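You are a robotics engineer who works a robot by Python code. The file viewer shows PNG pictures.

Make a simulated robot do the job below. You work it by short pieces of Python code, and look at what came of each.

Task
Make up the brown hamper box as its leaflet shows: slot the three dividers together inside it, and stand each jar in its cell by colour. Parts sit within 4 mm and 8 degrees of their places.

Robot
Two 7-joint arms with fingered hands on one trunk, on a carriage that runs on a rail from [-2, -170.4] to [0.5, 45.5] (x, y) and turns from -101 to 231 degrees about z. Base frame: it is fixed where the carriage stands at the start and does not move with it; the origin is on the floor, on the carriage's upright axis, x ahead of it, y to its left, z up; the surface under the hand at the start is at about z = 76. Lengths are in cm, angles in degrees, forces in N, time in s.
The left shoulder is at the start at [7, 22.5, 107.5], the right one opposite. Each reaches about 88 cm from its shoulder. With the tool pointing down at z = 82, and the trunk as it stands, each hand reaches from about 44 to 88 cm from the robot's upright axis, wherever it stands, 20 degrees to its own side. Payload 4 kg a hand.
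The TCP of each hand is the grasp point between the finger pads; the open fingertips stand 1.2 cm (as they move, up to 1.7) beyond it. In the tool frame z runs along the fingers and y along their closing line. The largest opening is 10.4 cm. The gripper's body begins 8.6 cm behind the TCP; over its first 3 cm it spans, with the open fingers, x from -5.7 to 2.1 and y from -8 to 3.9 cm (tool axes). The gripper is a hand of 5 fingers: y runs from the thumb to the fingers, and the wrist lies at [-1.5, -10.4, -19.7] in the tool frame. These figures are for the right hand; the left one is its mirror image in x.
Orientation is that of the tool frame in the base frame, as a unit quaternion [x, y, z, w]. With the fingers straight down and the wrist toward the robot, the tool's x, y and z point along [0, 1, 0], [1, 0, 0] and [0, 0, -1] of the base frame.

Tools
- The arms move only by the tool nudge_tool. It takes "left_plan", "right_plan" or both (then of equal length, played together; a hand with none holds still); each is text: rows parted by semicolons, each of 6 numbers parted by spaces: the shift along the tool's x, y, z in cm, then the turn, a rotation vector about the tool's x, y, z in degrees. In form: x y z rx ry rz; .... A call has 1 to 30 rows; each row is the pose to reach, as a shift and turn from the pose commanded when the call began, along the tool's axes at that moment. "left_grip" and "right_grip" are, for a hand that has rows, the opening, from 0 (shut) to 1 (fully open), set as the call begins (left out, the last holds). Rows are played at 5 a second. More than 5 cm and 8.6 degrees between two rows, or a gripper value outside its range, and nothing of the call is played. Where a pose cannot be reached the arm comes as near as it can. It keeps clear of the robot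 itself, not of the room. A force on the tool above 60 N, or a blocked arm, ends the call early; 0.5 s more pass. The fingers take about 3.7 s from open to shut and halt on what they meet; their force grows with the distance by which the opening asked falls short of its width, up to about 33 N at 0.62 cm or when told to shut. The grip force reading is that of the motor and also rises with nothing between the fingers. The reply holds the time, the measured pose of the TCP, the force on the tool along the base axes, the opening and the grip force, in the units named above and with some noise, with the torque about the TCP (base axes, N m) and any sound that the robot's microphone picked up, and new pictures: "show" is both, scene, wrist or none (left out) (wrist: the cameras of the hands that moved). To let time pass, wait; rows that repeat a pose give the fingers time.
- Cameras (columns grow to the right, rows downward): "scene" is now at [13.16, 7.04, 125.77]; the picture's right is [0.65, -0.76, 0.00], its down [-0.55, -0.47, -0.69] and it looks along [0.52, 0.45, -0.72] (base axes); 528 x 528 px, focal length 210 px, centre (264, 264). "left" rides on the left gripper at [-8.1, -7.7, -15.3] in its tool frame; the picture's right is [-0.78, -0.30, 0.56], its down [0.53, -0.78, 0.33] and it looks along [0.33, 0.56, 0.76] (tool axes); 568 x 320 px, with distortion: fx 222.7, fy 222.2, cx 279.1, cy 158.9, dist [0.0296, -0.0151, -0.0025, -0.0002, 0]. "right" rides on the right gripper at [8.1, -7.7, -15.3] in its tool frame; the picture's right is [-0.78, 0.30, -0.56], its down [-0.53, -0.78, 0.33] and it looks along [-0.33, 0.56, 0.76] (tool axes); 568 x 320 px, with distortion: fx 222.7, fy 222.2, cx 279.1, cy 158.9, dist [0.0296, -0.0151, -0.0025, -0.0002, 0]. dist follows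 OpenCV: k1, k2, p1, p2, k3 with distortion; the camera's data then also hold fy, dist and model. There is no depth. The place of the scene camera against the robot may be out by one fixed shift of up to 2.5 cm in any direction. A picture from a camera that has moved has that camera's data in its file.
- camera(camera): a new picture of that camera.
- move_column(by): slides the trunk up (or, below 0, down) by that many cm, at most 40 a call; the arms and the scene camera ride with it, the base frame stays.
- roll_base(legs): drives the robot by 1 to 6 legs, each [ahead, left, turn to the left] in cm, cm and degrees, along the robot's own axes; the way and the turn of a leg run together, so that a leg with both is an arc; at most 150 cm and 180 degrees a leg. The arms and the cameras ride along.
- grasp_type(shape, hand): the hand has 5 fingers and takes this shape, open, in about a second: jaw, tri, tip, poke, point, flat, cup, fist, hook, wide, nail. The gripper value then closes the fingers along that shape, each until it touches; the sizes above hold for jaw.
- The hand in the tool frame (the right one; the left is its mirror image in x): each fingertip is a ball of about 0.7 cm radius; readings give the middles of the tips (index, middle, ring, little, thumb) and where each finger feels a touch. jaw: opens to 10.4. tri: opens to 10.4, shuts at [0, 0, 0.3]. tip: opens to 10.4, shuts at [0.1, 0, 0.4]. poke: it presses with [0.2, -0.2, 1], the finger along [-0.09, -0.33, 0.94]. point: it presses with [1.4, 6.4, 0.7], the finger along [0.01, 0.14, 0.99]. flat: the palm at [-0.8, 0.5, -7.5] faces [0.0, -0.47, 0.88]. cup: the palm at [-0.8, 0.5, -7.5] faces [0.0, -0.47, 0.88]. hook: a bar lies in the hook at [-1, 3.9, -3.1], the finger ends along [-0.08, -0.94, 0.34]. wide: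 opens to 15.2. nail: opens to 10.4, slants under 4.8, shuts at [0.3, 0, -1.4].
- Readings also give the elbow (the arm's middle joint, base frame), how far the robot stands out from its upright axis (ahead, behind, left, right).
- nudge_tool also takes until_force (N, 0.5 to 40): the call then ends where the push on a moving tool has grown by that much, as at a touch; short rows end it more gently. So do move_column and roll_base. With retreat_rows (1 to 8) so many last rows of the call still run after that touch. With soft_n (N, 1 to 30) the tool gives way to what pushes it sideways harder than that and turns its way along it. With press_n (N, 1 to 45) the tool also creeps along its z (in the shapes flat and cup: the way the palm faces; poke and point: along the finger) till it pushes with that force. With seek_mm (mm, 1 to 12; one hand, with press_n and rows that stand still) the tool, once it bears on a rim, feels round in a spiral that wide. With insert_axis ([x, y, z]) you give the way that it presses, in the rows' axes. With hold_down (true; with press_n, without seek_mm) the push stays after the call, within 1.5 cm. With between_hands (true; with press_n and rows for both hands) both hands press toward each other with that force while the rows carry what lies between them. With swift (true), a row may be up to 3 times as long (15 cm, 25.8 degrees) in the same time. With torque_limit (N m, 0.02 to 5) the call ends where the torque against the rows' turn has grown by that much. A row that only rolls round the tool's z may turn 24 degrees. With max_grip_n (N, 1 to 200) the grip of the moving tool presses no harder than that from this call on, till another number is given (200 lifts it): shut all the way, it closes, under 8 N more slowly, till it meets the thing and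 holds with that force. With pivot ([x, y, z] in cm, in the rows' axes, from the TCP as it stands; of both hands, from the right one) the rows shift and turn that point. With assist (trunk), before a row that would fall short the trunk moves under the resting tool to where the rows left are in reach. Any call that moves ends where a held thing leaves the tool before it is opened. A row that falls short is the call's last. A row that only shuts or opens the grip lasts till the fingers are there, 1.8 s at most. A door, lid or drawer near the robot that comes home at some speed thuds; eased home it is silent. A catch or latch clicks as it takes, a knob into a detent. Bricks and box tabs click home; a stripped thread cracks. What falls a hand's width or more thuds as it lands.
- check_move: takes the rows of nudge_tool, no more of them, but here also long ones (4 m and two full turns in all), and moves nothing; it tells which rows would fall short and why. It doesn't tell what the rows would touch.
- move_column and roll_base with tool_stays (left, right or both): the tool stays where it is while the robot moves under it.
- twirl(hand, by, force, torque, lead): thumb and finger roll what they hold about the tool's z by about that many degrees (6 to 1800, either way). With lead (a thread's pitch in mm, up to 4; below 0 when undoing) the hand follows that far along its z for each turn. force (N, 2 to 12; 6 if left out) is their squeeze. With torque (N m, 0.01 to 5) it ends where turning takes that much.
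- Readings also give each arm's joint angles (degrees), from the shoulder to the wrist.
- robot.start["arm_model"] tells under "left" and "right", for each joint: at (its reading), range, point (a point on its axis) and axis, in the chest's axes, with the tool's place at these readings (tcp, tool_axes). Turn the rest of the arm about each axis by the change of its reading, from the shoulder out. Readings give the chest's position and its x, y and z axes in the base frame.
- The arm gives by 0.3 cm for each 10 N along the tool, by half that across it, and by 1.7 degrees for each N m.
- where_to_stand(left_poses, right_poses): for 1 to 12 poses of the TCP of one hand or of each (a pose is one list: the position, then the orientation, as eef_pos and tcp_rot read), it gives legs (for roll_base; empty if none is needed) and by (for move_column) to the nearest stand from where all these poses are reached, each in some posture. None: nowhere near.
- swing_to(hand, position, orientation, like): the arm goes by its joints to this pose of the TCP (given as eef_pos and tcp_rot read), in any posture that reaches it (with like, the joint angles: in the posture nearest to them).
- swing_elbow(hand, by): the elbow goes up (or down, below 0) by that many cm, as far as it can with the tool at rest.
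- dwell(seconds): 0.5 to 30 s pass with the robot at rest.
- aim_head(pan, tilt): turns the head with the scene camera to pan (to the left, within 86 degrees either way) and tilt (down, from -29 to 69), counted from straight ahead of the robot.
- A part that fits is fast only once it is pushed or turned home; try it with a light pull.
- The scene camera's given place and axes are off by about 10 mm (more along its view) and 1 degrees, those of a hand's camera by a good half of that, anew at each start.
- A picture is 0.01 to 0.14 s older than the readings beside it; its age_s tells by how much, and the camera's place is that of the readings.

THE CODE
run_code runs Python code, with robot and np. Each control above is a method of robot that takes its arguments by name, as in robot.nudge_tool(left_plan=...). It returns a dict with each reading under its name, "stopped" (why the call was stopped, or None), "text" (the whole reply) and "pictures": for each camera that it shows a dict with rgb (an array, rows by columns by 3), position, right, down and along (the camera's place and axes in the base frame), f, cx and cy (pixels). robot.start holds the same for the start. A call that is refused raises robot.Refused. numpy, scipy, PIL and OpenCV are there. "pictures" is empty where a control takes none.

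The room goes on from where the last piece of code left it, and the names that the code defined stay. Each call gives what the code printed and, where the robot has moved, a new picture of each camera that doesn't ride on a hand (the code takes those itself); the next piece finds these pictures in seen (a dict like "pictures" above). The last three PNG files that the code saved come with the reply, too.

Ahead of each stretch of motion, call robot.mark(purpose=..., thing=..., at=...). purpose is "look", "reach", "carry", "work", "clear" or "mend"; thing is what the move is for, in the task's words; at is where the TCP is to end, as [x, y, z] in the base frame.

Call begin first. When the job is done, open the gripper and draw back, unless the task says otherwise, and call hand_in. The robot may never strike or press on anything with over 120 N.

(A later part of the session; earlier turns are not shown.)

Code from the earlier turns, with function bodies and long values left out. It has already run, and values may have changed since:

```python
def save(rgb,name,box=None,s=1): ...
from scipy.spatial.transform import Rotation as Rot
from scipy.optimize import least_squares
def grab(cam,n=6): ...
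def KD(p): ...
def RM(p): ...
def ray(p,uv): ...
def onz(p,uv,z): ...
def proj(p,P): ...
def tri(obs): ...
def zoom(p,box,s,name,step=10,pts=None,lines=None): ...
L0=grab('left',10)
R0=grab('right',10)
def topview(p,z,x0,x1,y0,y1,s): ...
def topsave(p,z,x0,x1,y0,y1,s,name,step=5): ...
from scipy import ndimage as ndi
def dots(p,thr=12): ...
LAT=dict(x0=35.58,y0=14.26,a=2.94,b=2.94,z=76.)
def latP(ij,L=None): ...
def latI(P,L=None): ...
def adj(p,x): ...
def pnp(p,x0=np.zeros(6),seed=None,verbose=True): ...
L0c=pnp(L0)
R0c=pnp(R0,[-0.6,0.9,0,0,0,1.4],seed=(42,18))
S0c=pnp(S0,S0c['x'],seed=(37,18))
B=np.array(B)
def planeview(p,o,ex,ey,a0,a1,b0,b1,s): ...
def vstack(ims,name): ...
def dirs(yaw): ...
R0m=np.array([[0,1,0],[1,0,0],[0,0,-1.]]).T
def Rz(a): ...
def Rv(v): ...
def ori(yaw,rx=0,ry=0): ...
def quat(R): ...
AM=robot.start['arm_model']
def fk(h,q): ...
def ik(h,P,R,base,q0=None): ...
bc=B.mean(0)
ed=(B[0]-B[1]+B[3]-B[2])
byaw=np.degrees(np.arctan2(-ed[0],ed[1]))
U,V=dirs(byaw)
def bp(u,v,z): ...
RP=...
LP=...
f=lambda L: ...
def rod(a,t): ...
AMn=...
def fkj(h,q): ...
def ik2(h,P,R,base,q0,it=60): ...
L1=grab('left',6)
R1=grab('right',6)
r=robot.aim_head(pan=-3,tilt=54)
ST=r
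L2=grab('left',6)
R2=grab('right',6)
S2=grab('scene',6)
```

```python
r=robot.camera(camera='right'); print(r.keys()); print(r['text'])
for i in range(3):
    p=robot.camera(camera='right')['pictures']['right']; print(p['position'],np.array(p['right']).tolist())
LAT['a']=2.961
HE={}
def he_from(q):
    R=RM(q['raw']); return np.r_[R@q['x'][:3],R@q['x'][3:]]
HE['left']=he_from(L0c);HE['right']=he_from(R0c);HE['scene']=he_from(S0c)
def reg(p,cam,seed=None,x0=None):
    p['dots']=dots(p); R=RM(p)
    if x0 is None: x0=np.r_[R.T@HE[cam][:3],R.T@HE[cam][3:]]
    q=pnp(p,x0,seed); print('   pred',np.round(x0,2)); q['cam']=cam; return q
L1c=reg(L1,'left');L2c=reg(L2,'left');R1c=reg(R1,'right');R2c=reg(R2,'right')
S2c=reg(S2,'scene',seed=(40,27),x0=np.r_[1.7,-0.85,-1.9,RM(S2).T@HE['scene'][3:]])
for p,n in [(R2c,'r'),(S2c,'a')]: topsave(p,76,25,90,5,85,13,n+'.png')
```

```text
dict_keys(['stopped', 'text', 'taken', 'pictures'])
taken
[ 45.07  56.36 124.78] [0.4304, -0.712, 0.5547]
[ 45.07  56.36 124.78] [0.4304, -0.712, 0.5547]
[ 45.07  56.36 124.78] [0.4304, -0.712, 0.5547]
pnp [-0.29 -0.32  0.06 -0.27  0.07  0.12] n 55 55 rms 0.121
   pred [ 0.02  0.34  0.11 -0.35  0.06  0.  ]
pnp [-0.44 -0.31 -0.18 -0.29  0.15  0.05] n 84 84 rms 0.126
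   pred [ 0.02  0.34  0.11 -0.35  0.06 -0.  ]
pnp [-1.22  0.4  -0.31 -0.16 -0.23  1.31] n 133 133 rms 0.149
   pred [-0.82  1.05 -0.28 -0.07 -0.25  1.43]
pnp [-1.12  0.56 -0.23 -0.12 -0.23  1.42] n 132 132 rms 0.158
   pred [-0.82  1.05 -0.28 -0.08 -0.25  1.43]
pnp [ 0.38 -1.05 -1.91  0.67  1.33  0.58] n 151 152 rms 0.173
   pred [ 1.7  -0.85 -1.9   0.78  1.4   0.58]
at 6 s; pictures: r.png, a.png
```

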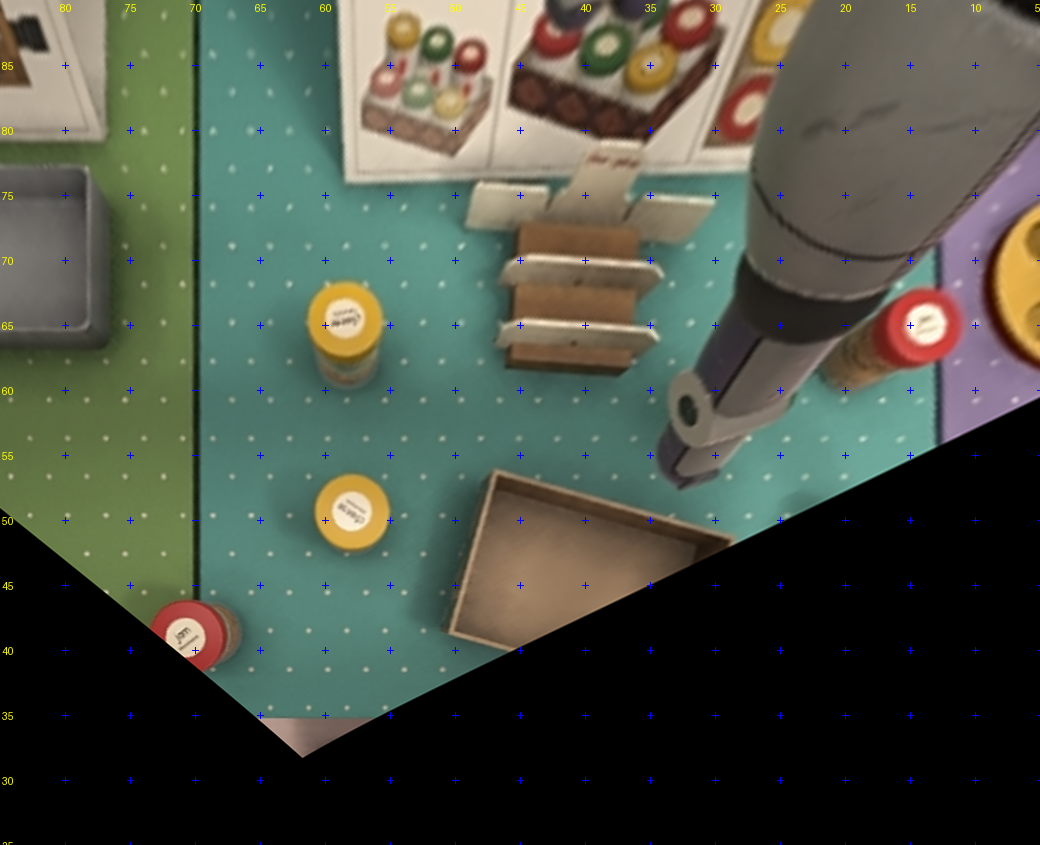

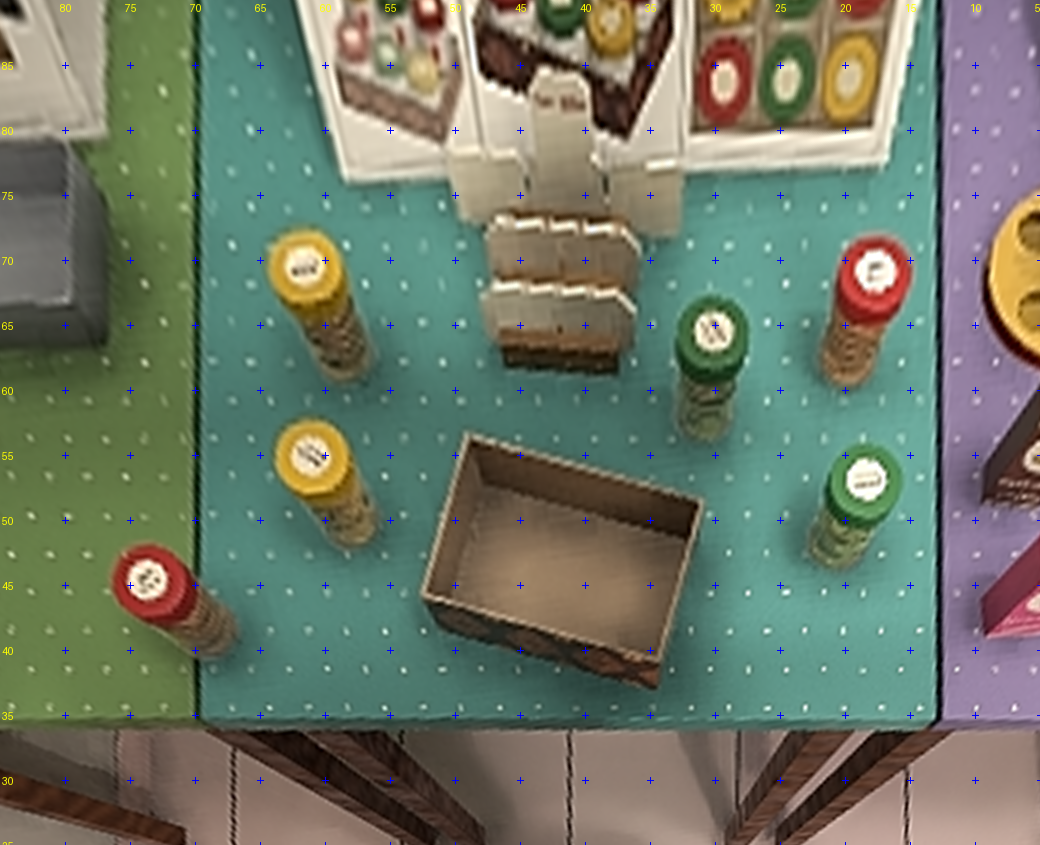

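```python
from scipy.spatial.transform import Slerp
def pose(r,h): return np.array(r[h+'_eef_pos'],float),Rot.from_quat(r[h+'_tcp_rot']).as_matrix()
CMD={h:pose(ST,h) for h in ('left','right')}
def path(P0,Ra,wps,step=3.5,ang=7.5,blend=2.0,ease=True,n=None):
    Ps=[np.array(P0,float)]+[np.array(w[0],float) for w in wps]; Rs=Rot.from_matrix([Ra]+[w[1] for w in wps])
    cost=[max(np.linalg.norm(Ps[i+1]-Ps[i])/(wps[i][2] if len(wps[i])>2 else step),np.degrees((Rs[i].inv()*Rs[i+1]).magnitude())/ang,1e-3) for i in range(len(wps))]
    T=np.r_[0,np.cumsum(cost)]; N=n or int(np.ceil(T[-1]+(1 if ease and T[-1]>2 else 0)))
    w=np.ones(N)
    if ease and N>3: w[0]=w[-1]=0.5
    ts=np.cumsum(w)/w.sum()*T[-1]; sl=Slerp(T,Rs); Ps=np.array(Ps); out=[]
    for t in ts:
        t=min(t,T[-1]); hw=min(blend/2,t,T[-1]-t); tt=np.clip(np.linspace(t-hw,t+hw,9),0,T[-1])
        out.append((np.array([np.interp(tt,T,Ps[:,k]).mean() for k in range(3)]),sl(tt).mean().as_matrix()))
    return out
def plan(h,poses):
    P0,Ra=CMD[h]
    return '; '.join(' '.join('%.3f'%v for v in np.r_[Ra.T@(P-P0),np.degrees(Rot.from_matrix(Ra.T@R).as_rotvec())]) for P,R in poses)
def brief(r,h):
    P,R=pose(r,h)
    print('t',r['time'],'stop',r['stopped'],h,P,'err',P-CMD[h][0],np.degrees(Rot.from_matrix(R@CMD[h][1].T).as_rotvec()),'F',r[h+'_wrist_force'],'w',r[h+'_gripper_width'],r[h+'_gripper_force'],'q',r[h+'_joint angles'])
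    print('   tips',r[h+'_fingertips'],{k:v for k,v in r.items() if k not in robot.start})
def go(h,wps,grip=None,hold=0,pre=0,check=False,step=3.5,ang=7.5,blend=2.0,ease=True,n=None,**kw):
    global ST
    ps=[CMD[h]]*pre+path(*CMD[h],wps,step,ang,blend,ease,n); ps=ps+[ps[-1]]*hold
    a={h+'_plan':plan(h,ps)}
    if check: print(len(ps),robot.check_move(**a)['text']); return
    if grip is not None: a[h+'_grip']=float(grip)
    r=robot.nudge_tool(**a,**kw); ST=r
    CMD[h]=ps[-1]; brief(r,h)
    if r['stopped']: CMD[h]=pose(r,h)
    return r
SHOTS=[]
def shot(cam,n=5,x0=None):
    p=grab(cam,n); q=reg(p,cam,x0=x0); q['st']=ST
    if cam!='scene': q['cmd']=CMD[cam]; HE[cam]=he_from(q); SHOTS.append(q)
    return q
HE['left']=he_from(L2c);HE['right']=he_from(R2c);HE['scene']=he_from(S2c)
W=[((69.5,41.3,93.5),ori(-3.3))]
go('right',W,check=True)
robot.mark(purpose="reach",thing="long divider",at=[72.5,41.0,84.0])
r=robot.grasp_type(shape='tri',hand='right')
r=go('right',W,grip=0.3,step=3)
R3=shot('right'); save(R3['rgb'],'r.png',None,2)
```

```text
8 every row is in reach
right fingertips at the last pose, as now bent (base frame): [[75.2, 41.5, 93.2], [75.2, 39.8, 93.1], [75.1, 38.1, 93.5], [74.8, 36.6, 95.4], [63.5, 41.6, 93.3]]
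t 9.5 stop None right [69.43 41.21 93.48] err [-0.07 -0.09 -0.02] [-0.08  0.08  0.22] F [0.9, 0.3, 0.1] w 3.12 0.0 q [97.7, 17.9, -104.5, 77.2, -117.1, 70.5, -99.4]
   tips [[0.89, 2.26, 0.41], [-0.96, 2.37, 0.39], [-2.52, -0.73, -5.51], [-3.61, -0.8, -6.12], [0.0, -2.29, 0.36]] {"right joints allow a turn about the tool's z of": [70.0, -50.0]}
pnp [-1.31  0.93 -0.08 -0.21 -0.3   1.43] n 79 79 rms 0.15
   pred [-0.96  0.81 -0.23 -0.17 -0.2   1.42]
at 10 s; pictures: scene, r.png
```

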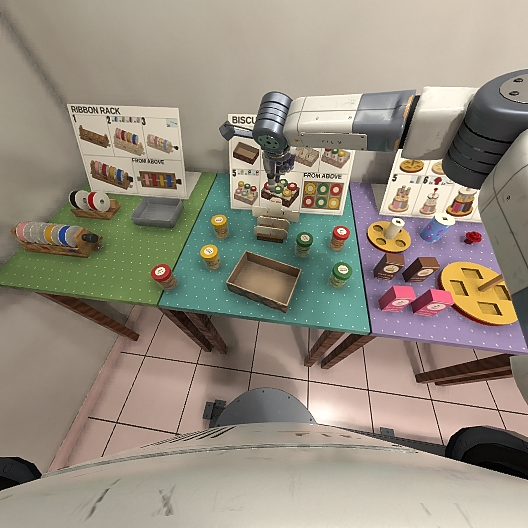

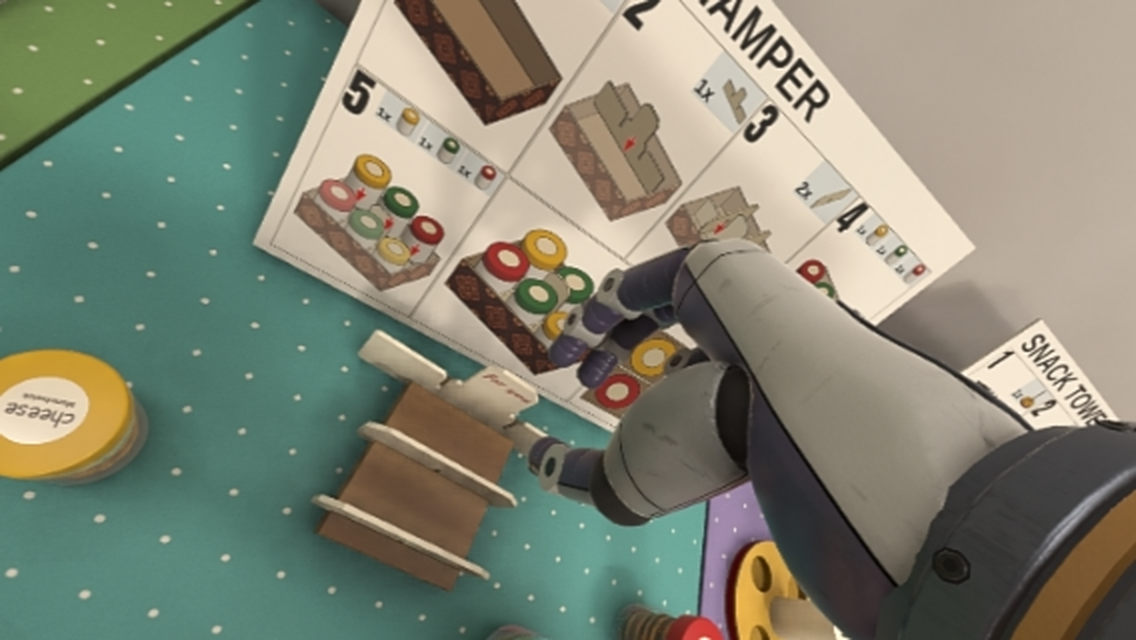

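```python
def mount(raw,st,h):
    P,R=pose(st,h); return R.T@(raw['position']-P),RM(raw)@R
MN={}
for h,raw,st in (('right',R0,robot.start),('right',R3['raw'],R3['st']),('left',L0,robot.start)):
    m=mount(raw,st,h); print(m[0],m[1].round(4).tolist())
m1=mount(R0,robot.start,'right');m2=mount(R3['raw'],R3['st'],'right');m3=mount(L0,robot.start,'left')
Mx=np.diag([-1,1,1.])
MN['right']=((m1[0]+m2[0]+Mx@m3[0])/3,Rot.from_matrix([m1[1],m2[1],Mx@m3[1]@Mx]).mean().as_matrix())
MN['left']=(Mx@MN['right'][0],Mx@MN['right'][1]@Mx)
def toolcam(p,h,x):
    q=dict(p); q['position']=MN[h][0].copy(); q['right'],q['down'],q['along']=MN[h][1]; return adj(q,np.array(x,float))
tc=toolcam(R3,'right',[0,0,0,-0.25,-0.17,-0.8])
zoom(R3,(235,140,335,260),9,'r.png',pts=proj(tc,np.array(R3['st']['right_fingertips'])))
zoom(R0,(235,120,335,300),6,'a.png',pts=proj(tc,np.array(robot.start['right_fingertips'])))
tl=toolcam(L0,'left',[0,0,0,0.1,-0.3,0.6])
zoom(L2,(225,120,335,300),6,'l.png',pts=proj(tl,np.array(robot.start['left_fingertips'])))
print(proj(tc,np.array(R3['st']['right_fingertips'])),proj(tc,np.array(robot.start['right_fingertips'])),proj(tl,np.array(robot.start['left_fingertips'])))
```

```text
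[  8.11  -7.55 -15.21] [[-0.7772, 0.2948, -0.556], [-0.533, -0.7781, 0.3324], [-0.3346, 0.5546, 0.7618]]
[  8.13  -7.56 -15.1 ] [[-0.7776, 0.2938, -0.5559], [-0.5323, -0.7782, 0.3334], [-0.3345, 0.5553, 0.7614]]
[ -8.13  -7.73 -15.28] [[-0.7787, -0.2931, 0.5547], [0.5306, -0.7795, 0.333], [0.3348, 0.5537, 0.7624]]
[[277.33 176.44]
 [293.44 185.82]
 [353.19 215.36]
 [371.86 222.74]
 [268.67 229.28]] [[292.6  148.62]
 [303.74 157.27]
 [318.91 165.79]
 [342.53 168.47]
 [252.11 278.62]] [[264.91 147.28]
 [251.94 155.98]
 [236.83 163.02]
 [213.38 166.51]
 [304.2  278.37]]
at 10 s; pictures: r.png, a.png, l.png
```

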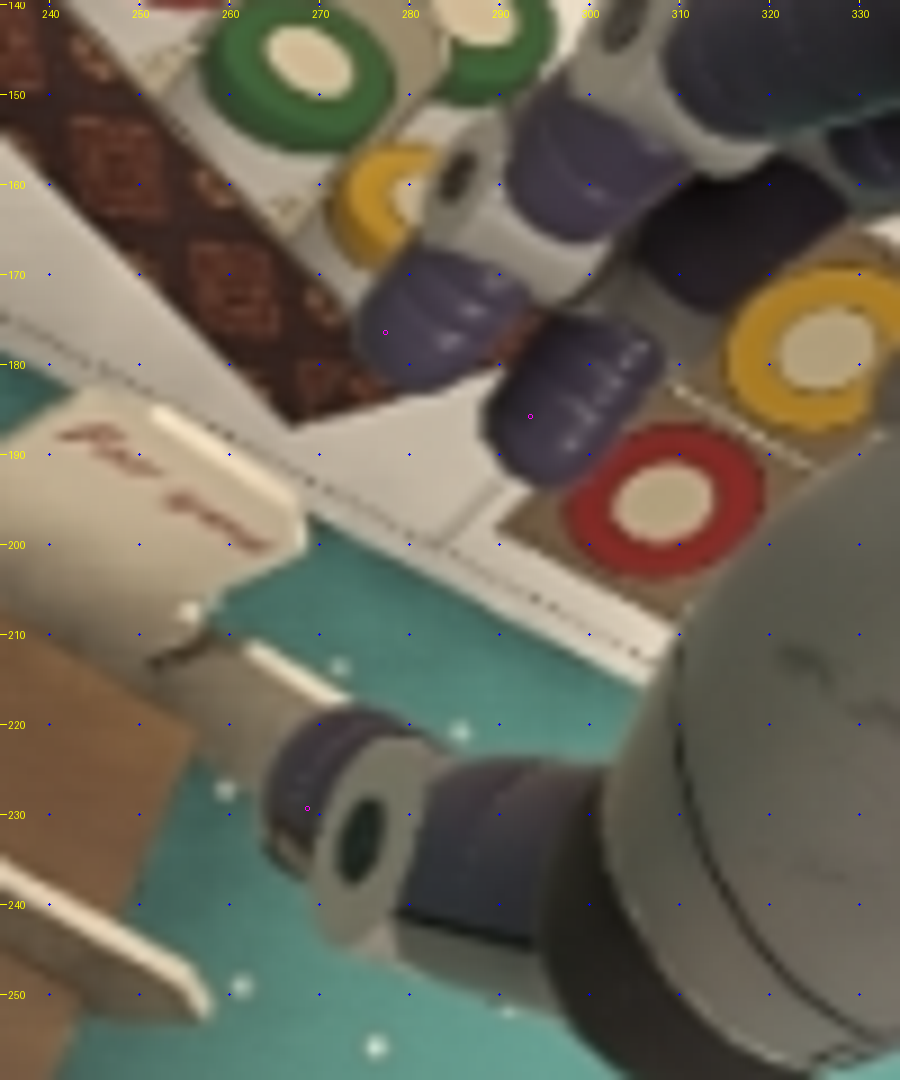

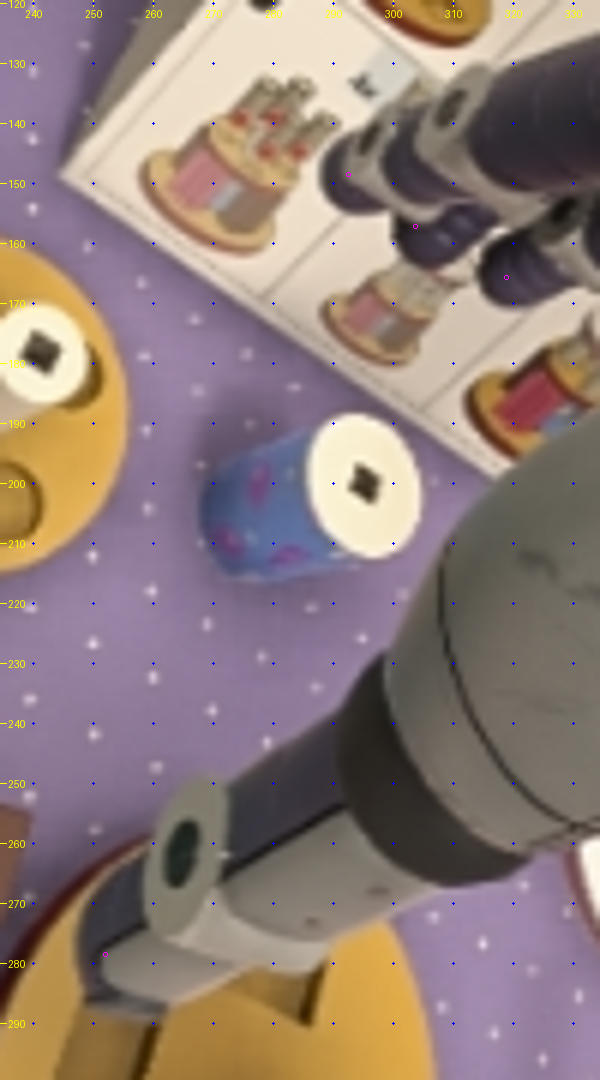

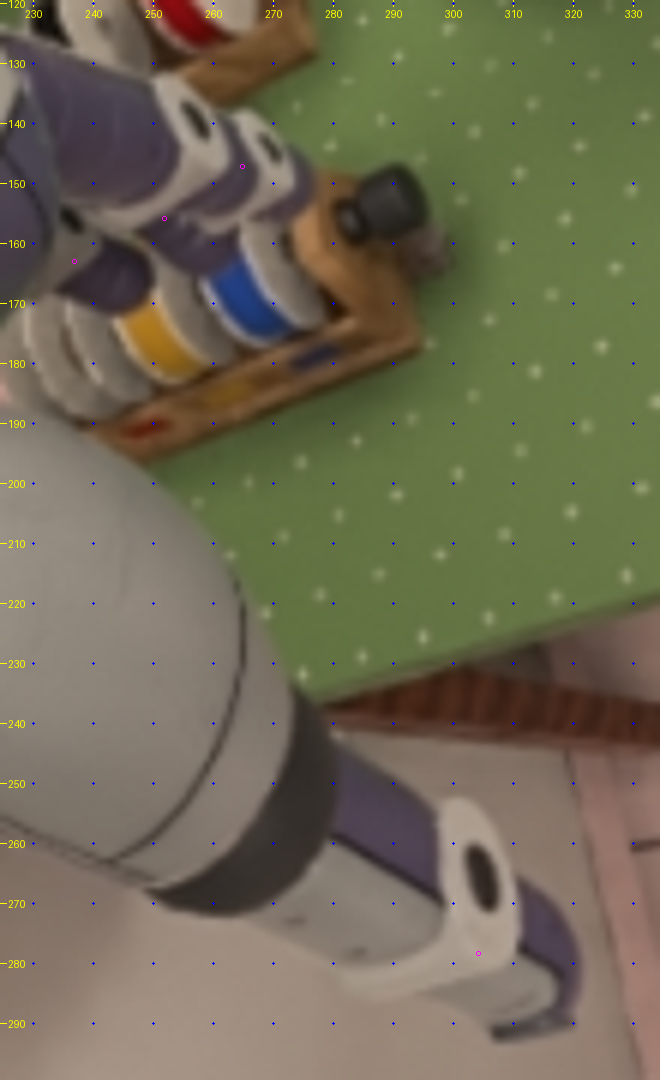

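```python
for q,c in ((L0c,'left'),(R0c,'right')): q['cam']=c
SHOTS[:0]=[L0c,R0c,L1c,R1c,L2c,R2c]
def toolB(q):
    h=q['cam']; raw=q['raw']; R=Rot.from_matrix(RM(raw).T@MN[h][1]).as_matrix(); return raw['position']-R@MN[h][0],R
rt=np.array(robot.start['right_fingertips']); lt=np.array(robot.start['left_fingertips']); r3=np.array(R3['st']['right_fingertips'])
TIPS={'right':[(r3[0],(281,176)),(r3[1],(295,186.5)),(r3[4],(272,229)),(rt[0],(294.3,148.7)),(rt[1],(306,158)),(rt[2],(320.5,164)),(rt[4],(256.5,278.5))],
      'left':[(lt[0],(271,151)),(lt[1],(257.5,159)),(lt[2],(243.5,165)),(lt[4],(312.5,280.5))]}
C0=np.array([50,41,76.])
G=np.r_[1.01,-0.6,np.zeros(3),np.zeros(12)]
def T2B(P,g=None):
    g=G if g is None else g; return g[0]*(np.array(P)-C0)@Rz(g[1]).T+C0+g[2:5]
def B2T(P,g=None):
    g=G if g is None else g; return ((np.array(P)-C0-g[2:5])@Rz(g[1]))/g[0]+C0
def hx(h,g=None):
    g=G if g is None else g; return g[5:11] if h=='right' else g[11:17]
def calib(verbose=True):
    global G
    def res(g,split=False):
        o=[]
        for q in SHOTS:
            h=q['cam']; P,R=toolB(q); c=toolcam(q,h,hx(h,g))
            dp=T2B(q['position'],g)-(P+R@c['position'])
            dr=np.degrees(Rot.from_matrix(Rz(g[1])@RM(q).T@(R@RM(c).T).T).as_rotvec())
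            o.append(np.r_[dp/0.1,dr/0.1])
        if split: return np.array(o)*0.1
        for h in TIPS:
            c=toolcam(R0,h,hx(h,g))
            o+= [(proj(c,X)-uv)/2.0 for X,uv in TIPS[h]]
            o.append(hx(h,g)/0.5)
        o.append([(g[1]+0.66)/0.2])
        return np.concatenate(o)
    s=least_squares(res,G); G=s.x
    sd=np.sqrt(np.diag(np.linalg.inv(s.jac.T@s.jac)))
    print('scale %.4f'%G[0],G[1:5],'R',G[5:11],'L',G[11:]); 
    if verbose: print('sd %.4f'%sd[0],sd[1:]); print(res(G,True))
calib()
zoom(R3,(145,155,285,300),8,'r.png')
```

```text
scale 1.0161 [-0.7   0.66 -0.36 -0.16] R [ 0.48 -0.32 -0.32 -0.24 -0.17 -0.68] L [ 0.18  0.34 -0.53  0.15 -0.27  0.63]
sd 0.0018 [0.08 0.09 0.08 0.16 0.07 0.08 0.12 0.05 0.05 0.09 0.08 0.08 0.12 0.06
 0.06 0.1 ]
[[ 0.04 -0.04  0.07 -0.06 -0.03 -0.07]
 [-0.02 -0.06  0.01  0.05  0.01  0.04]
 [ 0.09 -0.03  0.02  0.02 -0.03  0.05]
 [-0.05 -0.05 -0.02 -0.04  0.03 -0.08]
 [-0.05 -0.01 -0.11 -0.    0.05 -0.02]
 [ 0.04  0.11  0.07  0.01  0.03  0.03]
 [-0.06  0.08 -0.05 -0.03 -0.07  0.04]]
at 10 s; pictures: r.png
```

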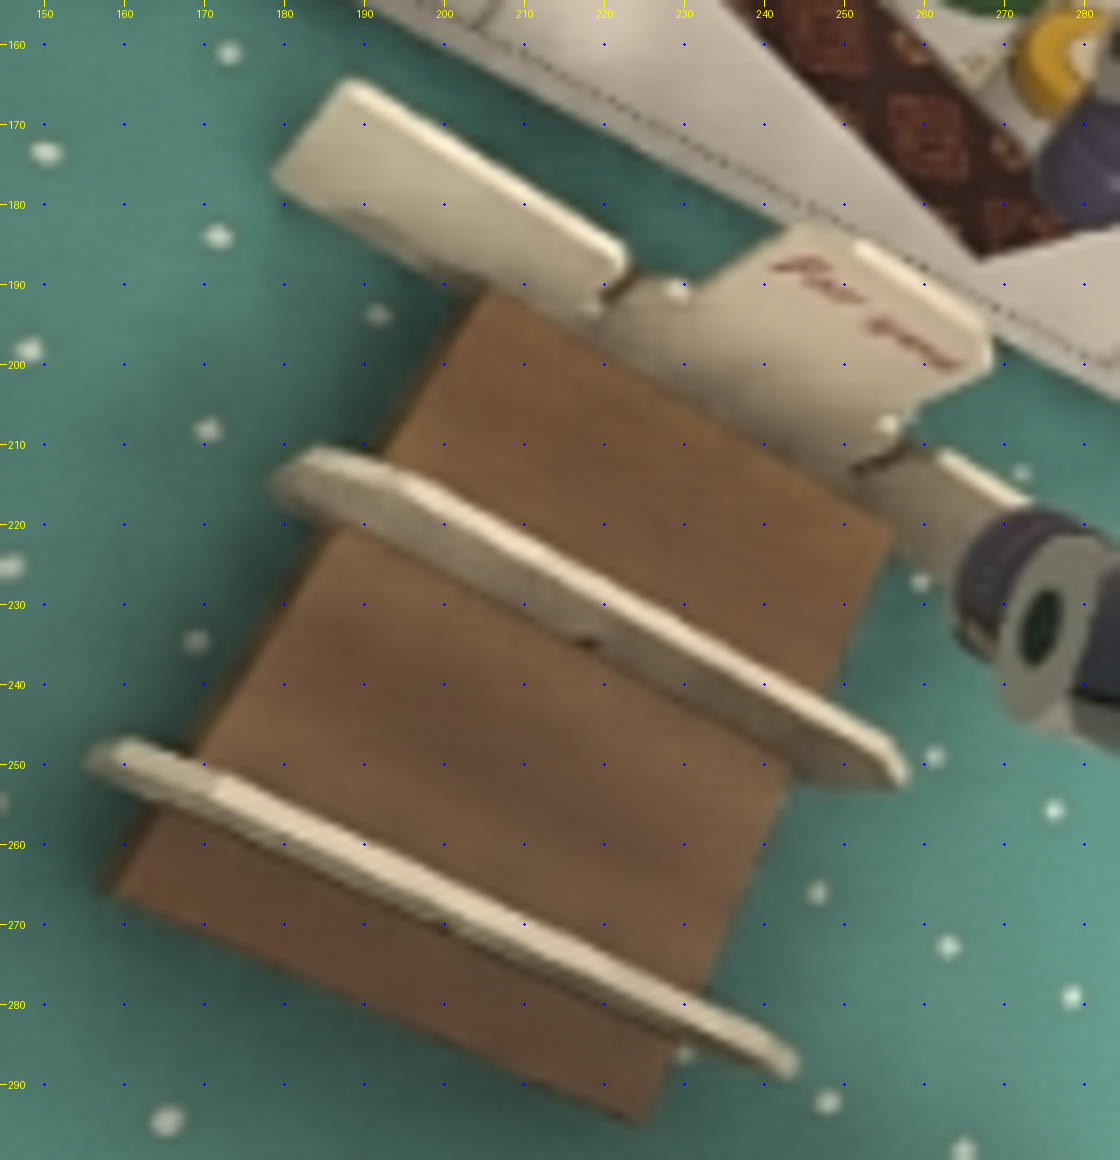

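```python
def inB(q):
    p=dict(q); p['position']=T2B(q['position']); p['right'],p['down'],p['along']=RM(q)@Rz(G[1]).T; return p
def toolV(q):
    p=inB(q); c=toolcam(q,q['cam'],hx(q['cam'])); R=Rot.from_matrix(RM(p).T@RM(c)).as_matrix(); return p['position']-R@c['position'],R
def mirror(half): return np.array(half+[(-s,h) for s,h in half[::-1]])
def long_poly(d):
    L,H,T,tw,th=d[:5]; sc=2.9;sw=0.2;c=0.35;tc=0.8;bcx=0.25
    return mirror([(L-bcx,0),(L,bcx),(L,H),(sc+sw+c,H),(sc+sw,H-c),(sc+sw,H/2),(sc-sw,H/2),(sc-sw,H-c),(sc-sw-c,H),(tw,H),(tw,th-tc),(tw-tc,th)]),T
def short_poly(d):
    L,H,T,tc=d[:4]; sw=0.2;c=0.35;bcx=0.25
    return mirror([(sw,H/2),(sw,c),(sw+c,0),(L-bcx,0),(L,bcx),(L,H-tc),(L-tc,H)]),T
def prot(x): return Rz(x[5])@Rv([0,x[4],0])@Rv([x[3],0,0])   # x: origin(3), roll, lean, yaw
def plate_edges(poly,T,x,cam):
    R=prot(x); c=R.T@(cam-x[:3]); sg=np.sign(c[0]); E=[];vis=[]
    for i in range(len(poly)):
        a,b=poly[i],poly[(i+1)%len(poly)]; nrm=np.array([b[1]-a[1],a[0]-b[0]])
        for k in (1,-1):
            E.append([[k*sg*T/2,*a],[k*sg*T/2,*b]]); vis.append(k==1 or nrm@(c[1:]-a)>0)
    return np.array(E)@R.T+x[:3],np.array(vis)
def box_edges(x,cam):
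    cx,cy,z,yaw,hu,hv,w,dep=x; R=Rz(yaw); E=[];vis=[]
    cs=[(1,1),(1,-1),(-1,-1),(-1,1)]
    for o in (0,w):
        for i in range(4):
            E.append([[cs[j][0]*(hu+o),cs[j][1]*(hv+o),0] for j in (i,(i+1)%4)]); vis.append(True)
    return np.array(E)@R.T+[cx,cy,z],np.array(vis)
def samp(img,uv):
    return np.stack([ndi.map_coordinates(img[...,k],[uv[...,1],uv[...,0]],order=3,prefilter=False,mode='nearest') for k in range(3)],-1)
def edgefit(model,x0,free,views,ranges=(3,2,1.5,1.2),prior=None,thr=5,verbose=True):
    x=np.array(x0,float); free=list(free); x00=x.copy()
    for p,_ in views:
        if 'spl' not in p: p['spl']=np.stack([ndi.spline_filter(p['rgb'][...,k].astype(float)) for k in range(3)],-1)
    for rg in ranges:
        obs=[]
        for p,ok in views:
            E,vis=model(x,p); I=[];Tt=[]
            for i in np.nonzero(vis)[0]:
                uv=proj(p,E[i]); l=np.linalg.norm(uv[1]-uv[0])
                if l<6 or l>900: continue
                ts=np.arange(2.2,l-2,1.5)/l; I+=[i]*len(ts); Tt+=list(ts)
            I=np.array(I);Tt=np.array(Tt)[:,None]; X=E[I,0]*(1-Tt)+E[I,1]*Tt
            uv=proj(p,X); d=proj(p,X+1e-3*(E[I,1]-E[I,0]))-uv; d/=np.linalg.norm(d,axis=1)[:,None]; nn=np.c_[-d[:,1],d[:,0]]
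            Hh,Ww=p['rgb'].shape[:2]
            m=(uv[:,0]>3)&(uv[:,1]>3)&(uv[:,0]<Ww-4)&(uv[:,1]<Hh-4)
            if ok is not None: m&=ok(X,uv)
            ss=np.arange(-rg,rg+.01,0.1); pts=uv[:,None]+ss[None,:,None]*nn[:,None]
            g=np.linalg.norm(samp(p['spl'],pts+0.4*nn[:,None])-samp(p['spl'],pts-0.4*nn[:,None]),axis=-1)/0.8
            pk=np.zeros_like(g,bool); pk[:,1:-1]=(g[:,1:-1]>g[:,:-2])&(g[:,1:-1]>=g[:,2:])
            sc=g*pk*np.exp(-(ss/rg)**2); k=sc.argmax(1); gm=(g*pk)[np.arange(len(k)),k]; m&=gm>thr
            obs.append((p,I[m],Tt[m],(uv+ss[k][:,None]*nn)[m],nn[m],np.clip(gm[m]/25,0.2,1)))
        def res(z,split=False):
            y=x.copy(); y[free]=z; o=[]
            for p,I,Tt,tg,nn,w in obs:
                if len(I)==0: o.append(np.zeros(1)); continue
                E,_=model(y,p); o.append(w*((proj(p,E[I,0]*(1-Tt)+E[I,1]*Tt)-tg)*nn).sum(1))
            if split: return o
            if prior is not None: o.append(prior(y))
            o.append(0.02*(y-x00))
            return np.concatenate(o)
        s=least_squares(res,x[free],loss='soft_l1',f_scale=0.25); x[free]=s.x
    if verbose:
        sd=0.3*np.sqrt(np.diag(np.linalg.pinv(s.jac.T@s.jac)))
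        print('fit',x,'sd',sd,[(len(o),round(float(np.median(abs(o))),2)) for o in res(s.x,True)])
    return x
def overlay(p,items,name,s=None,box=None,pad=12):
    L=[]
    for model,x in items:
        E,vis=model(x,p); L+=[proj(p,np.linspace(e[0],e[1],5)) for e in E[vis]]
    if box is None:
        a=np.concatenate(L); Hh,Ww=p['rgb'].shape[:2]
        box=(int(max(0,a[:,0].min()-pad)),int(max(0,a[:,1].min()-pad)),int(min(Ww,a[:,0].max()+pad)),int(min(Hh,a[:,1].max()+pad)))
    s=s or max(2,int(min(1200/(box[2]-box[0]),1000/(box[3]-box[1]))))
    zoom(p,box,s,name,step=20,lines=L)
mlong=lambda x,p: plate_edges(*long_poly(x[6:]),x[:6],p['position'])
mshort=lambda x,p: plate_edges(*short_poly(x[6:]),x[:6],p['position'])
mbox=lambda x,p: box_edges(x,p['position'])
vL0,vR0,vR1,vR2,vR3,vS0,vS2=[inB(q) for q in (L0c,R0c,R1c,R2c,R3,S0c,S2c)]
XB=edgefit(mbox,np.r_[T2B(bc),byaw+G[1],5.65,8.52,0.3,4.6],range(7),[(vL0,None),(vR2,None),(vS0,None),(vS2,None)],ranges=(1.2,1,1))
yc=T2B([67,41.3,78])[1]
okr=lambda X,uv:(X[:,2]>78.6)|(abs(X[:,1]-yc)>5.6)
ok3=lambda X,uv:okr(X,uv)&~((uv[:,0]>260)&(uv[:,1]>216)&(uv[:,1]<245))
XL=edgefit(mlong,np.r_[T2B([71.75,41.1,76.45]),0,3,-4.4,8.38,4.6,0.3,2.0,9.15],range(11),[(vL0,okr),(vR0,okr),(vR2,okr),(vR3,ok3)],ranges=(2,1.5,1.2,1))
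XS1=edgefit(mshort,np.r_[T2B([62.6,41.72,76.45]),0,3,-4.4,5.55,4.6,0.3,1.15],range(10),[(vL0,okr),(vR0,okr),(vR2,okr),(vR3,okr)],ranges=(2,1.5,1.2,1),prior=lambda y:[20*(y[7]-XL[7])])
XS2=edgefit(mshort,np.r_[T2B([67.1,41.42,76.45]),0,3,-4.4,5.55,4.6,0.3,1.15],range(10),[(vL0,okr),(vR0,okr),(vR2,okr),(vR3,okr)],ranges=(2,1.5,1.2,1),prior=lambda y:[20*(y[7]-XL[7])])
it=[(mlong,XL),(mshort,XS1),(mshort,XS2)]
overlay(vR3,it,'r.png');overlay(vR0,it,'a.png');overlay(vL0,it+[(mbox,XB)],'l.png')
print(toolV(R3)[0],CMD['right'][0])
```

```text
fit [ 45.48  40.97  80.86 -16.36   5.7    8.49   0.35   4.6 ] sd [0.   0.   0.01 0.03 0.   0.   0.  ] [(454, 0.1), (259, 0.09), (196, 0.11), (242, 0.11)]
fit [72.67 40.47 76.59  0.26  3.32 -4.72  8.47  4.45  0.34  2.01  8.91] sd [0.02 0.01 0.03 0.13 0.2  0.08 0.01 0.03 0.01 0.01 0.05] [(114, 0.2), (200, 0.08), (90, 0.17), (137, 0.11)]
fit [63.64 41.21 76.66 -0.24 -0.26 -4.84  5.69  4.45  0.33  1.18] sd [0.04 0.03 0.02 0.38 0.56 0.07 0.03 0.01 0.01 0.06] [(65, 0.22), (64, 0.06), (53, 0.13), (113, 0.08)]
fit [68.14 40.87 76.73  0.48 -0.55 -4.73  5.68  4.45  0.33  1.2 ] sd [0.04 0.03 0.03 0.41 0.59 0.13 0.02 0.01 0.01 0.05] [(61, 0.17), (104, 0.04), (55, 0.17), (106, 0.05)]
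[69.47 41.3  93.36] [69.5 41.3 93.5]
at 10 s; pictures: r.png, a.png, l.png
```

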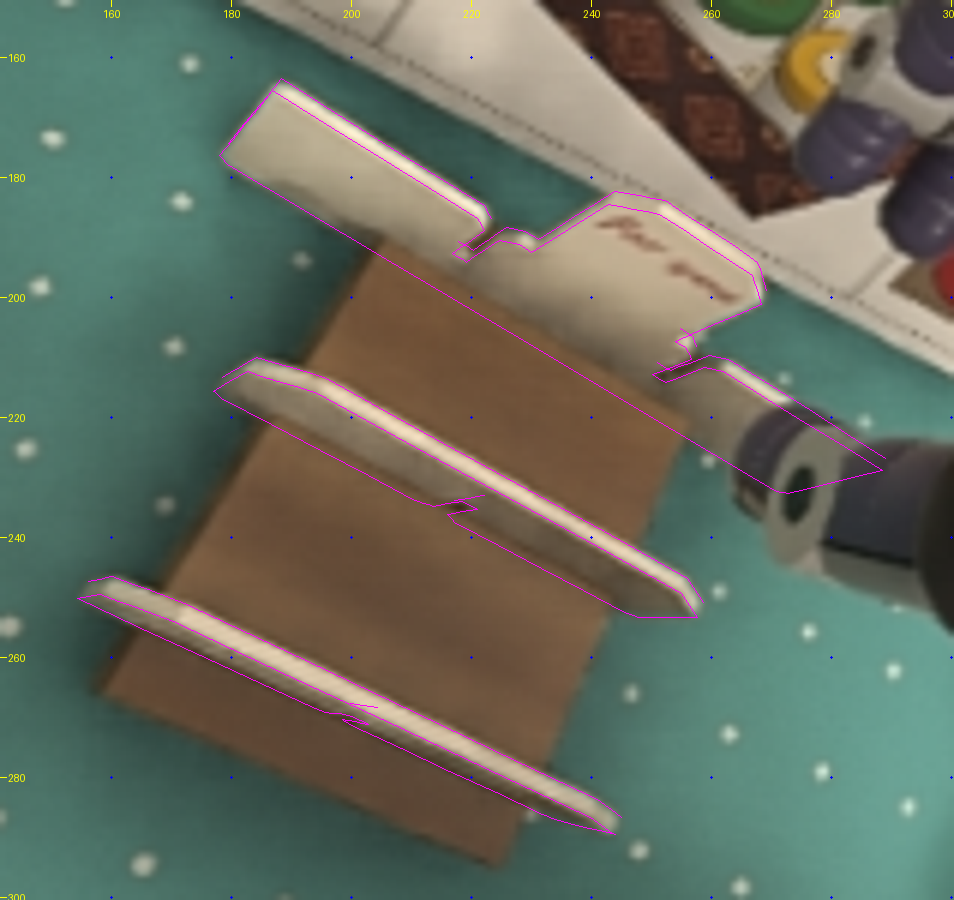

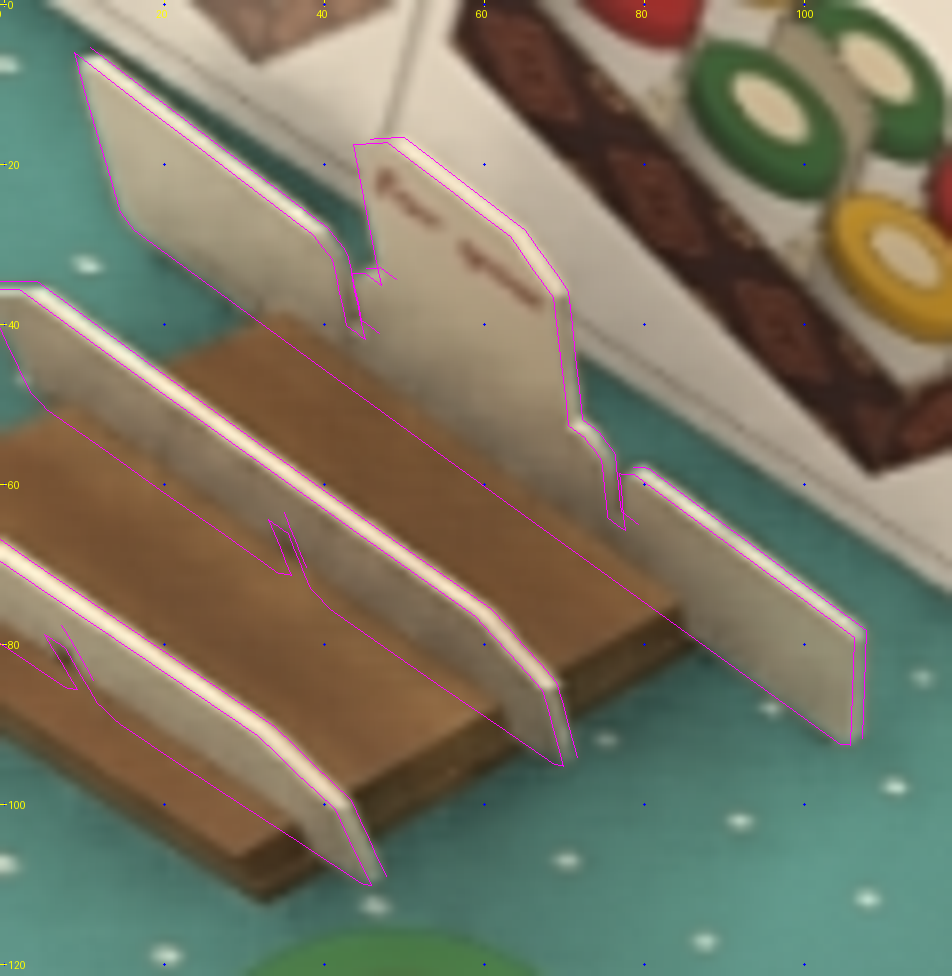

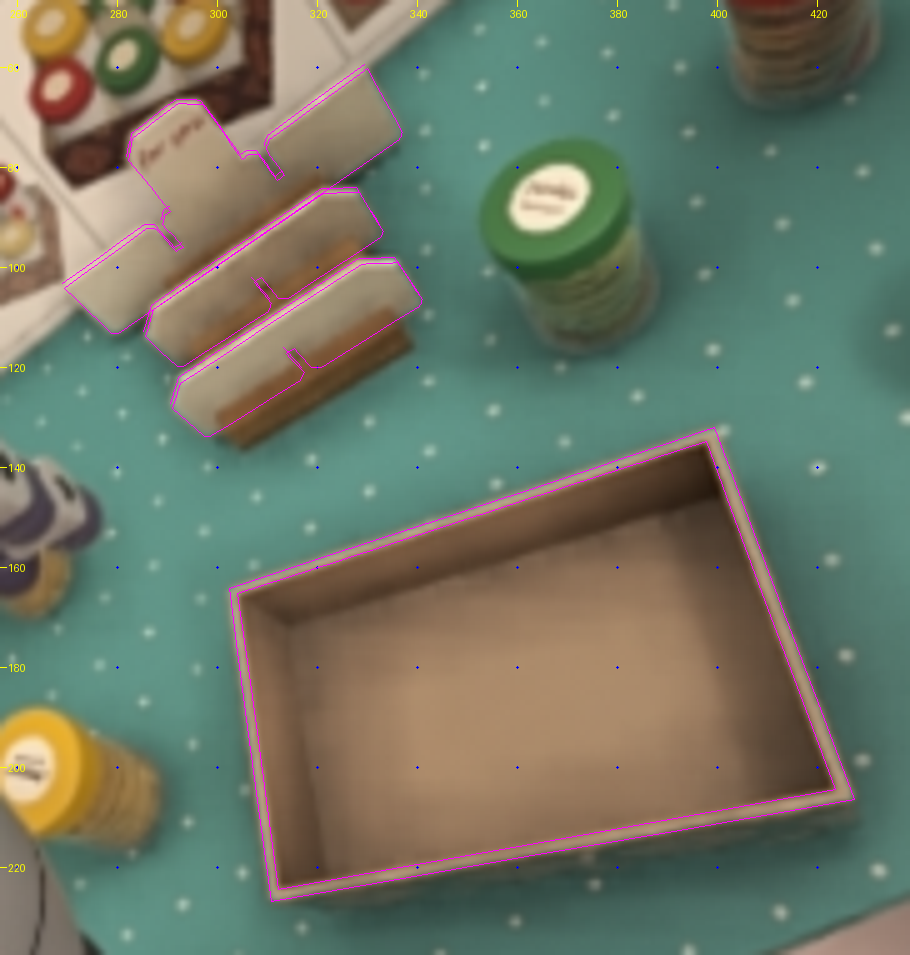

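```python
xg=XL[:6].copy(); xg[3]=0; xg[4]=2.5
Rp=prot(xg); Pg=xg[:3]+Rp@[0,0,7.4]; Rg=Rp@R0m
print(Pg)
robot.mark(purpose="reach",thing="long divider",at=Pg.tolist())
r=go('right',[(Pg+Rp@[0,0,4.5],Rg),(Pg,Rg,1.5)],grip=0.2,step=2.2,blend=1.5)
R4=shot('right'); vR4=inB(R4); print(toolV(R4)[0])
overlay(vR4,it,'r.png')
```

```text
[72.99 40.45 83.99]
t 11.4 stop None right [72.9  40.41 83.85] err [-0.09 -0.04 -0.14] [ 0.05 -0.23  0.1 ] F [0.0, 0.6, 0.0] w 1.99 0.1 q [88.0, 13.4, -106.8, 62.1, -118.8, 61.5, -103.2]
   tips [[0.78, 1.78, 0.43], [-0.89, 1.64, 0.4], [-2.47, -0.65, -5.61], [-3.61, -0.8, -6.12], [0.07, -1.8, 0.33]] {"right joints allow a turn about the tool's z of": [50.0, -40.0]}
pnp [-1.44  1.07  0.02 -0.12 -0.32  1.44] n 43 43 rms 0.188
   pred [-1.29  0.96 -0.03 -0.16 -0.3   1.44]
[72.99 40.5  83.76]
at 11 s; pictures: scene, r.png
```

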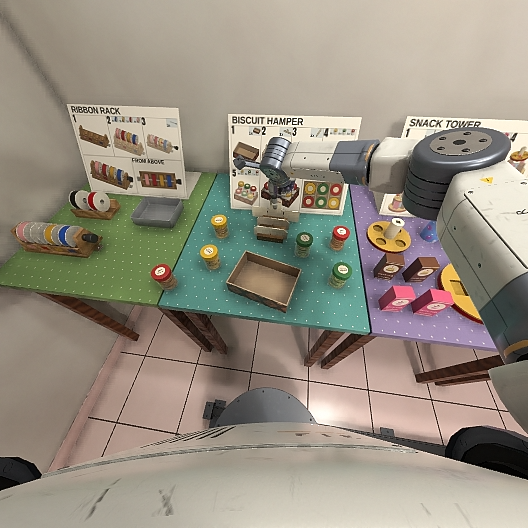

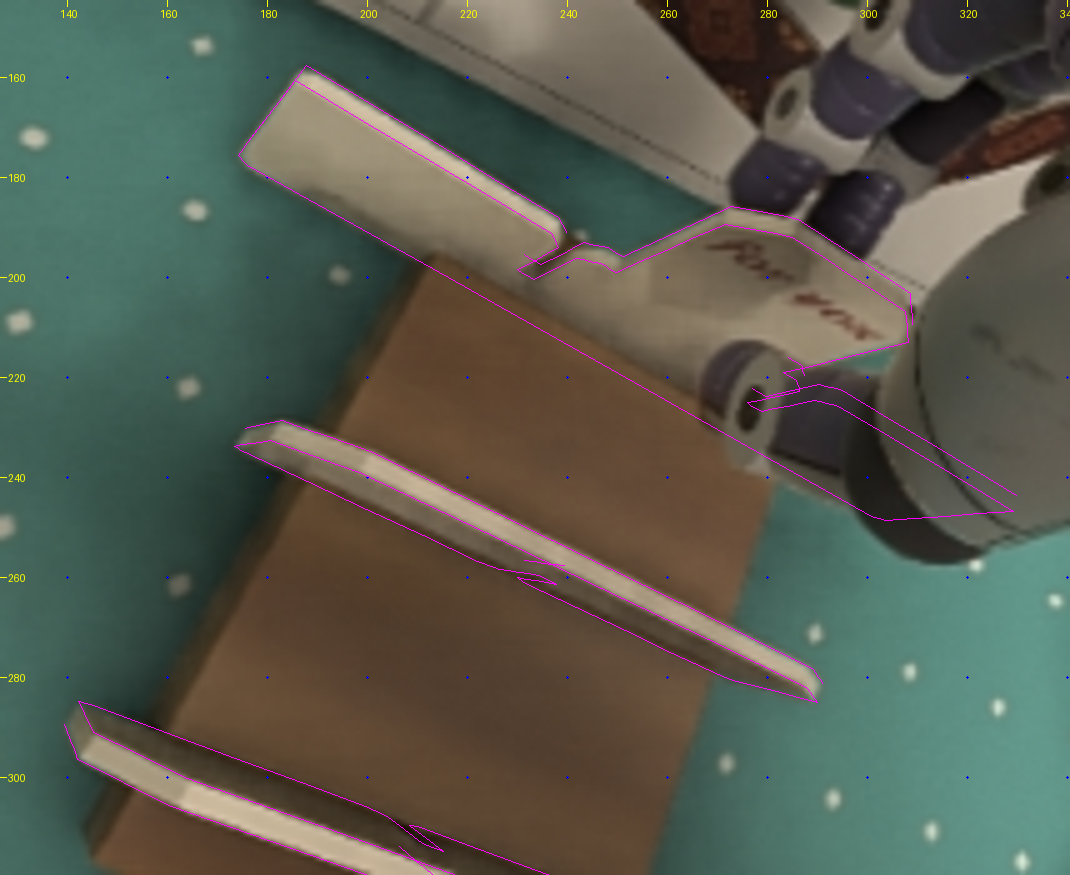

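```python
r=go('right',[(Pg,Rg)],grip=0,hold=2,max_grip_n=12)
print(r['text'])
R5=shot('right'); vR5=inB(R5); print(toolV(R5)[0])
overlay(vR5,it,'r.png')
```

```text
t 14.0 stop None right [72.9  40.34 83.93] err [-0.09 -0.11 -0.06] [ 0.05 -0.23  0.1 ] F [0.7, 1.6, 2.4] w 0.04 12.3 q [87.9, 13.3, -106.8, 62.1, -118.8, 61.5, -103.1]
   tips [[0.81, 0.29, 0.37], [-0.94, 0.5, 0.34], [-2.51, -0.4, -6.54], [-3.72, -0.59, -6.97], [-0.13, -0.87, 0.34]] {'left_mean force': [-0.02, -0.12, 0.02], 'right_mean force': [-0.1, 0.34, 0.98], 'right_touch': [[0.74, -0.06, 0.4], [-0.88, -0.06, 0.27], None, None, [0.04, -0.29, 0.25]], "right joints allow a turn about the tool's z of": [50.0, -40.0]}
time: 14.0
left_eef_pos: [30.69, 85.97, 108.7]
left_tcp_rot: [0.642, 0.767, 0.0, 0.0]
left_wrist_force: [-0.5, 0.1, 0.6]
left_mean force: [-0.02, -0.12, 0.02]
left_torque: [-0.02, 0.04, -0.02]
left_gripper_width: 10.37
left_gripper_force: 0.2
left_shape: jaw
left_fingertips: [[-0.58, 5.82, 0.32], [1.13, 5.93, 0.35], [2.83, 6.01, -0.06], [4.26, 5.79, -1.91], [-0.04, -5.95, 0.26]]
left_joint angles: [-11.1, 74.4, 52.1, 124.0, 83.0, -98.1, 21.5]
left_elbow: [-2.82, 91.39, 106.65]
right_eef_pos: [72.9, 40.34, 83.93]
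right_tcp_rot: [0.735, 0.678, -0.013, -0.015]
right_wrist_force: [0.7, 1.6, 2.4]
right_mean force: [-0.1, 0.34, 0.98]
right_torque: [0.06, -0.02, -0.04]
right_gripper_width: 0.04
right_gripper_force: 12.3
right_shape: tri
right_fingertips: [[0.81, 0.29, 0.37], [-0.94, 0.5, 0.34], [-2.51, -0.4, -6.54], [-3.72, -0.59, -6.97], [-0.13, -0.87, 0.34]]
right_touch: [[0.74, -0.06, 0.4], [-0.88, -0.06, 0.27], -, -, [0.04, -0.29, 0.25]]
right_joint angles: [87.9, 13.3, -106.8, 62.1, -118.8, 61.5, -103.1]
right_elbow: [45.17, 14.47, 112.7]
right joints allow a turn about the tool's z of: [50.0, -40.0]
trunk travel left (down, up): [-64.0, 30.0]
robot x, y, heading: [0.08, 35.38, 10.2]
stands out: [76.9, 55.4, 62.6, 226.2]
chest position: [0.34, 35.48, 114.52]
chest axes: [[0.9842, 0.1771, 0.0002], [-0.1771, 0.9842, -0.0002], [-0.0003, 0.0002, 1.0]]
head pan, tilt: [-2.9, 54.0]
pnp [-1.42  1.08  0.02 -0.13 -0.36  1.41] n 44 44 rms 0.179
   pred [-1.44  1.07  0.02 -0.12 -0.32  1.44]
[73.01 40.57 83.76]
at 14 s; pictures: scene, r.png
```

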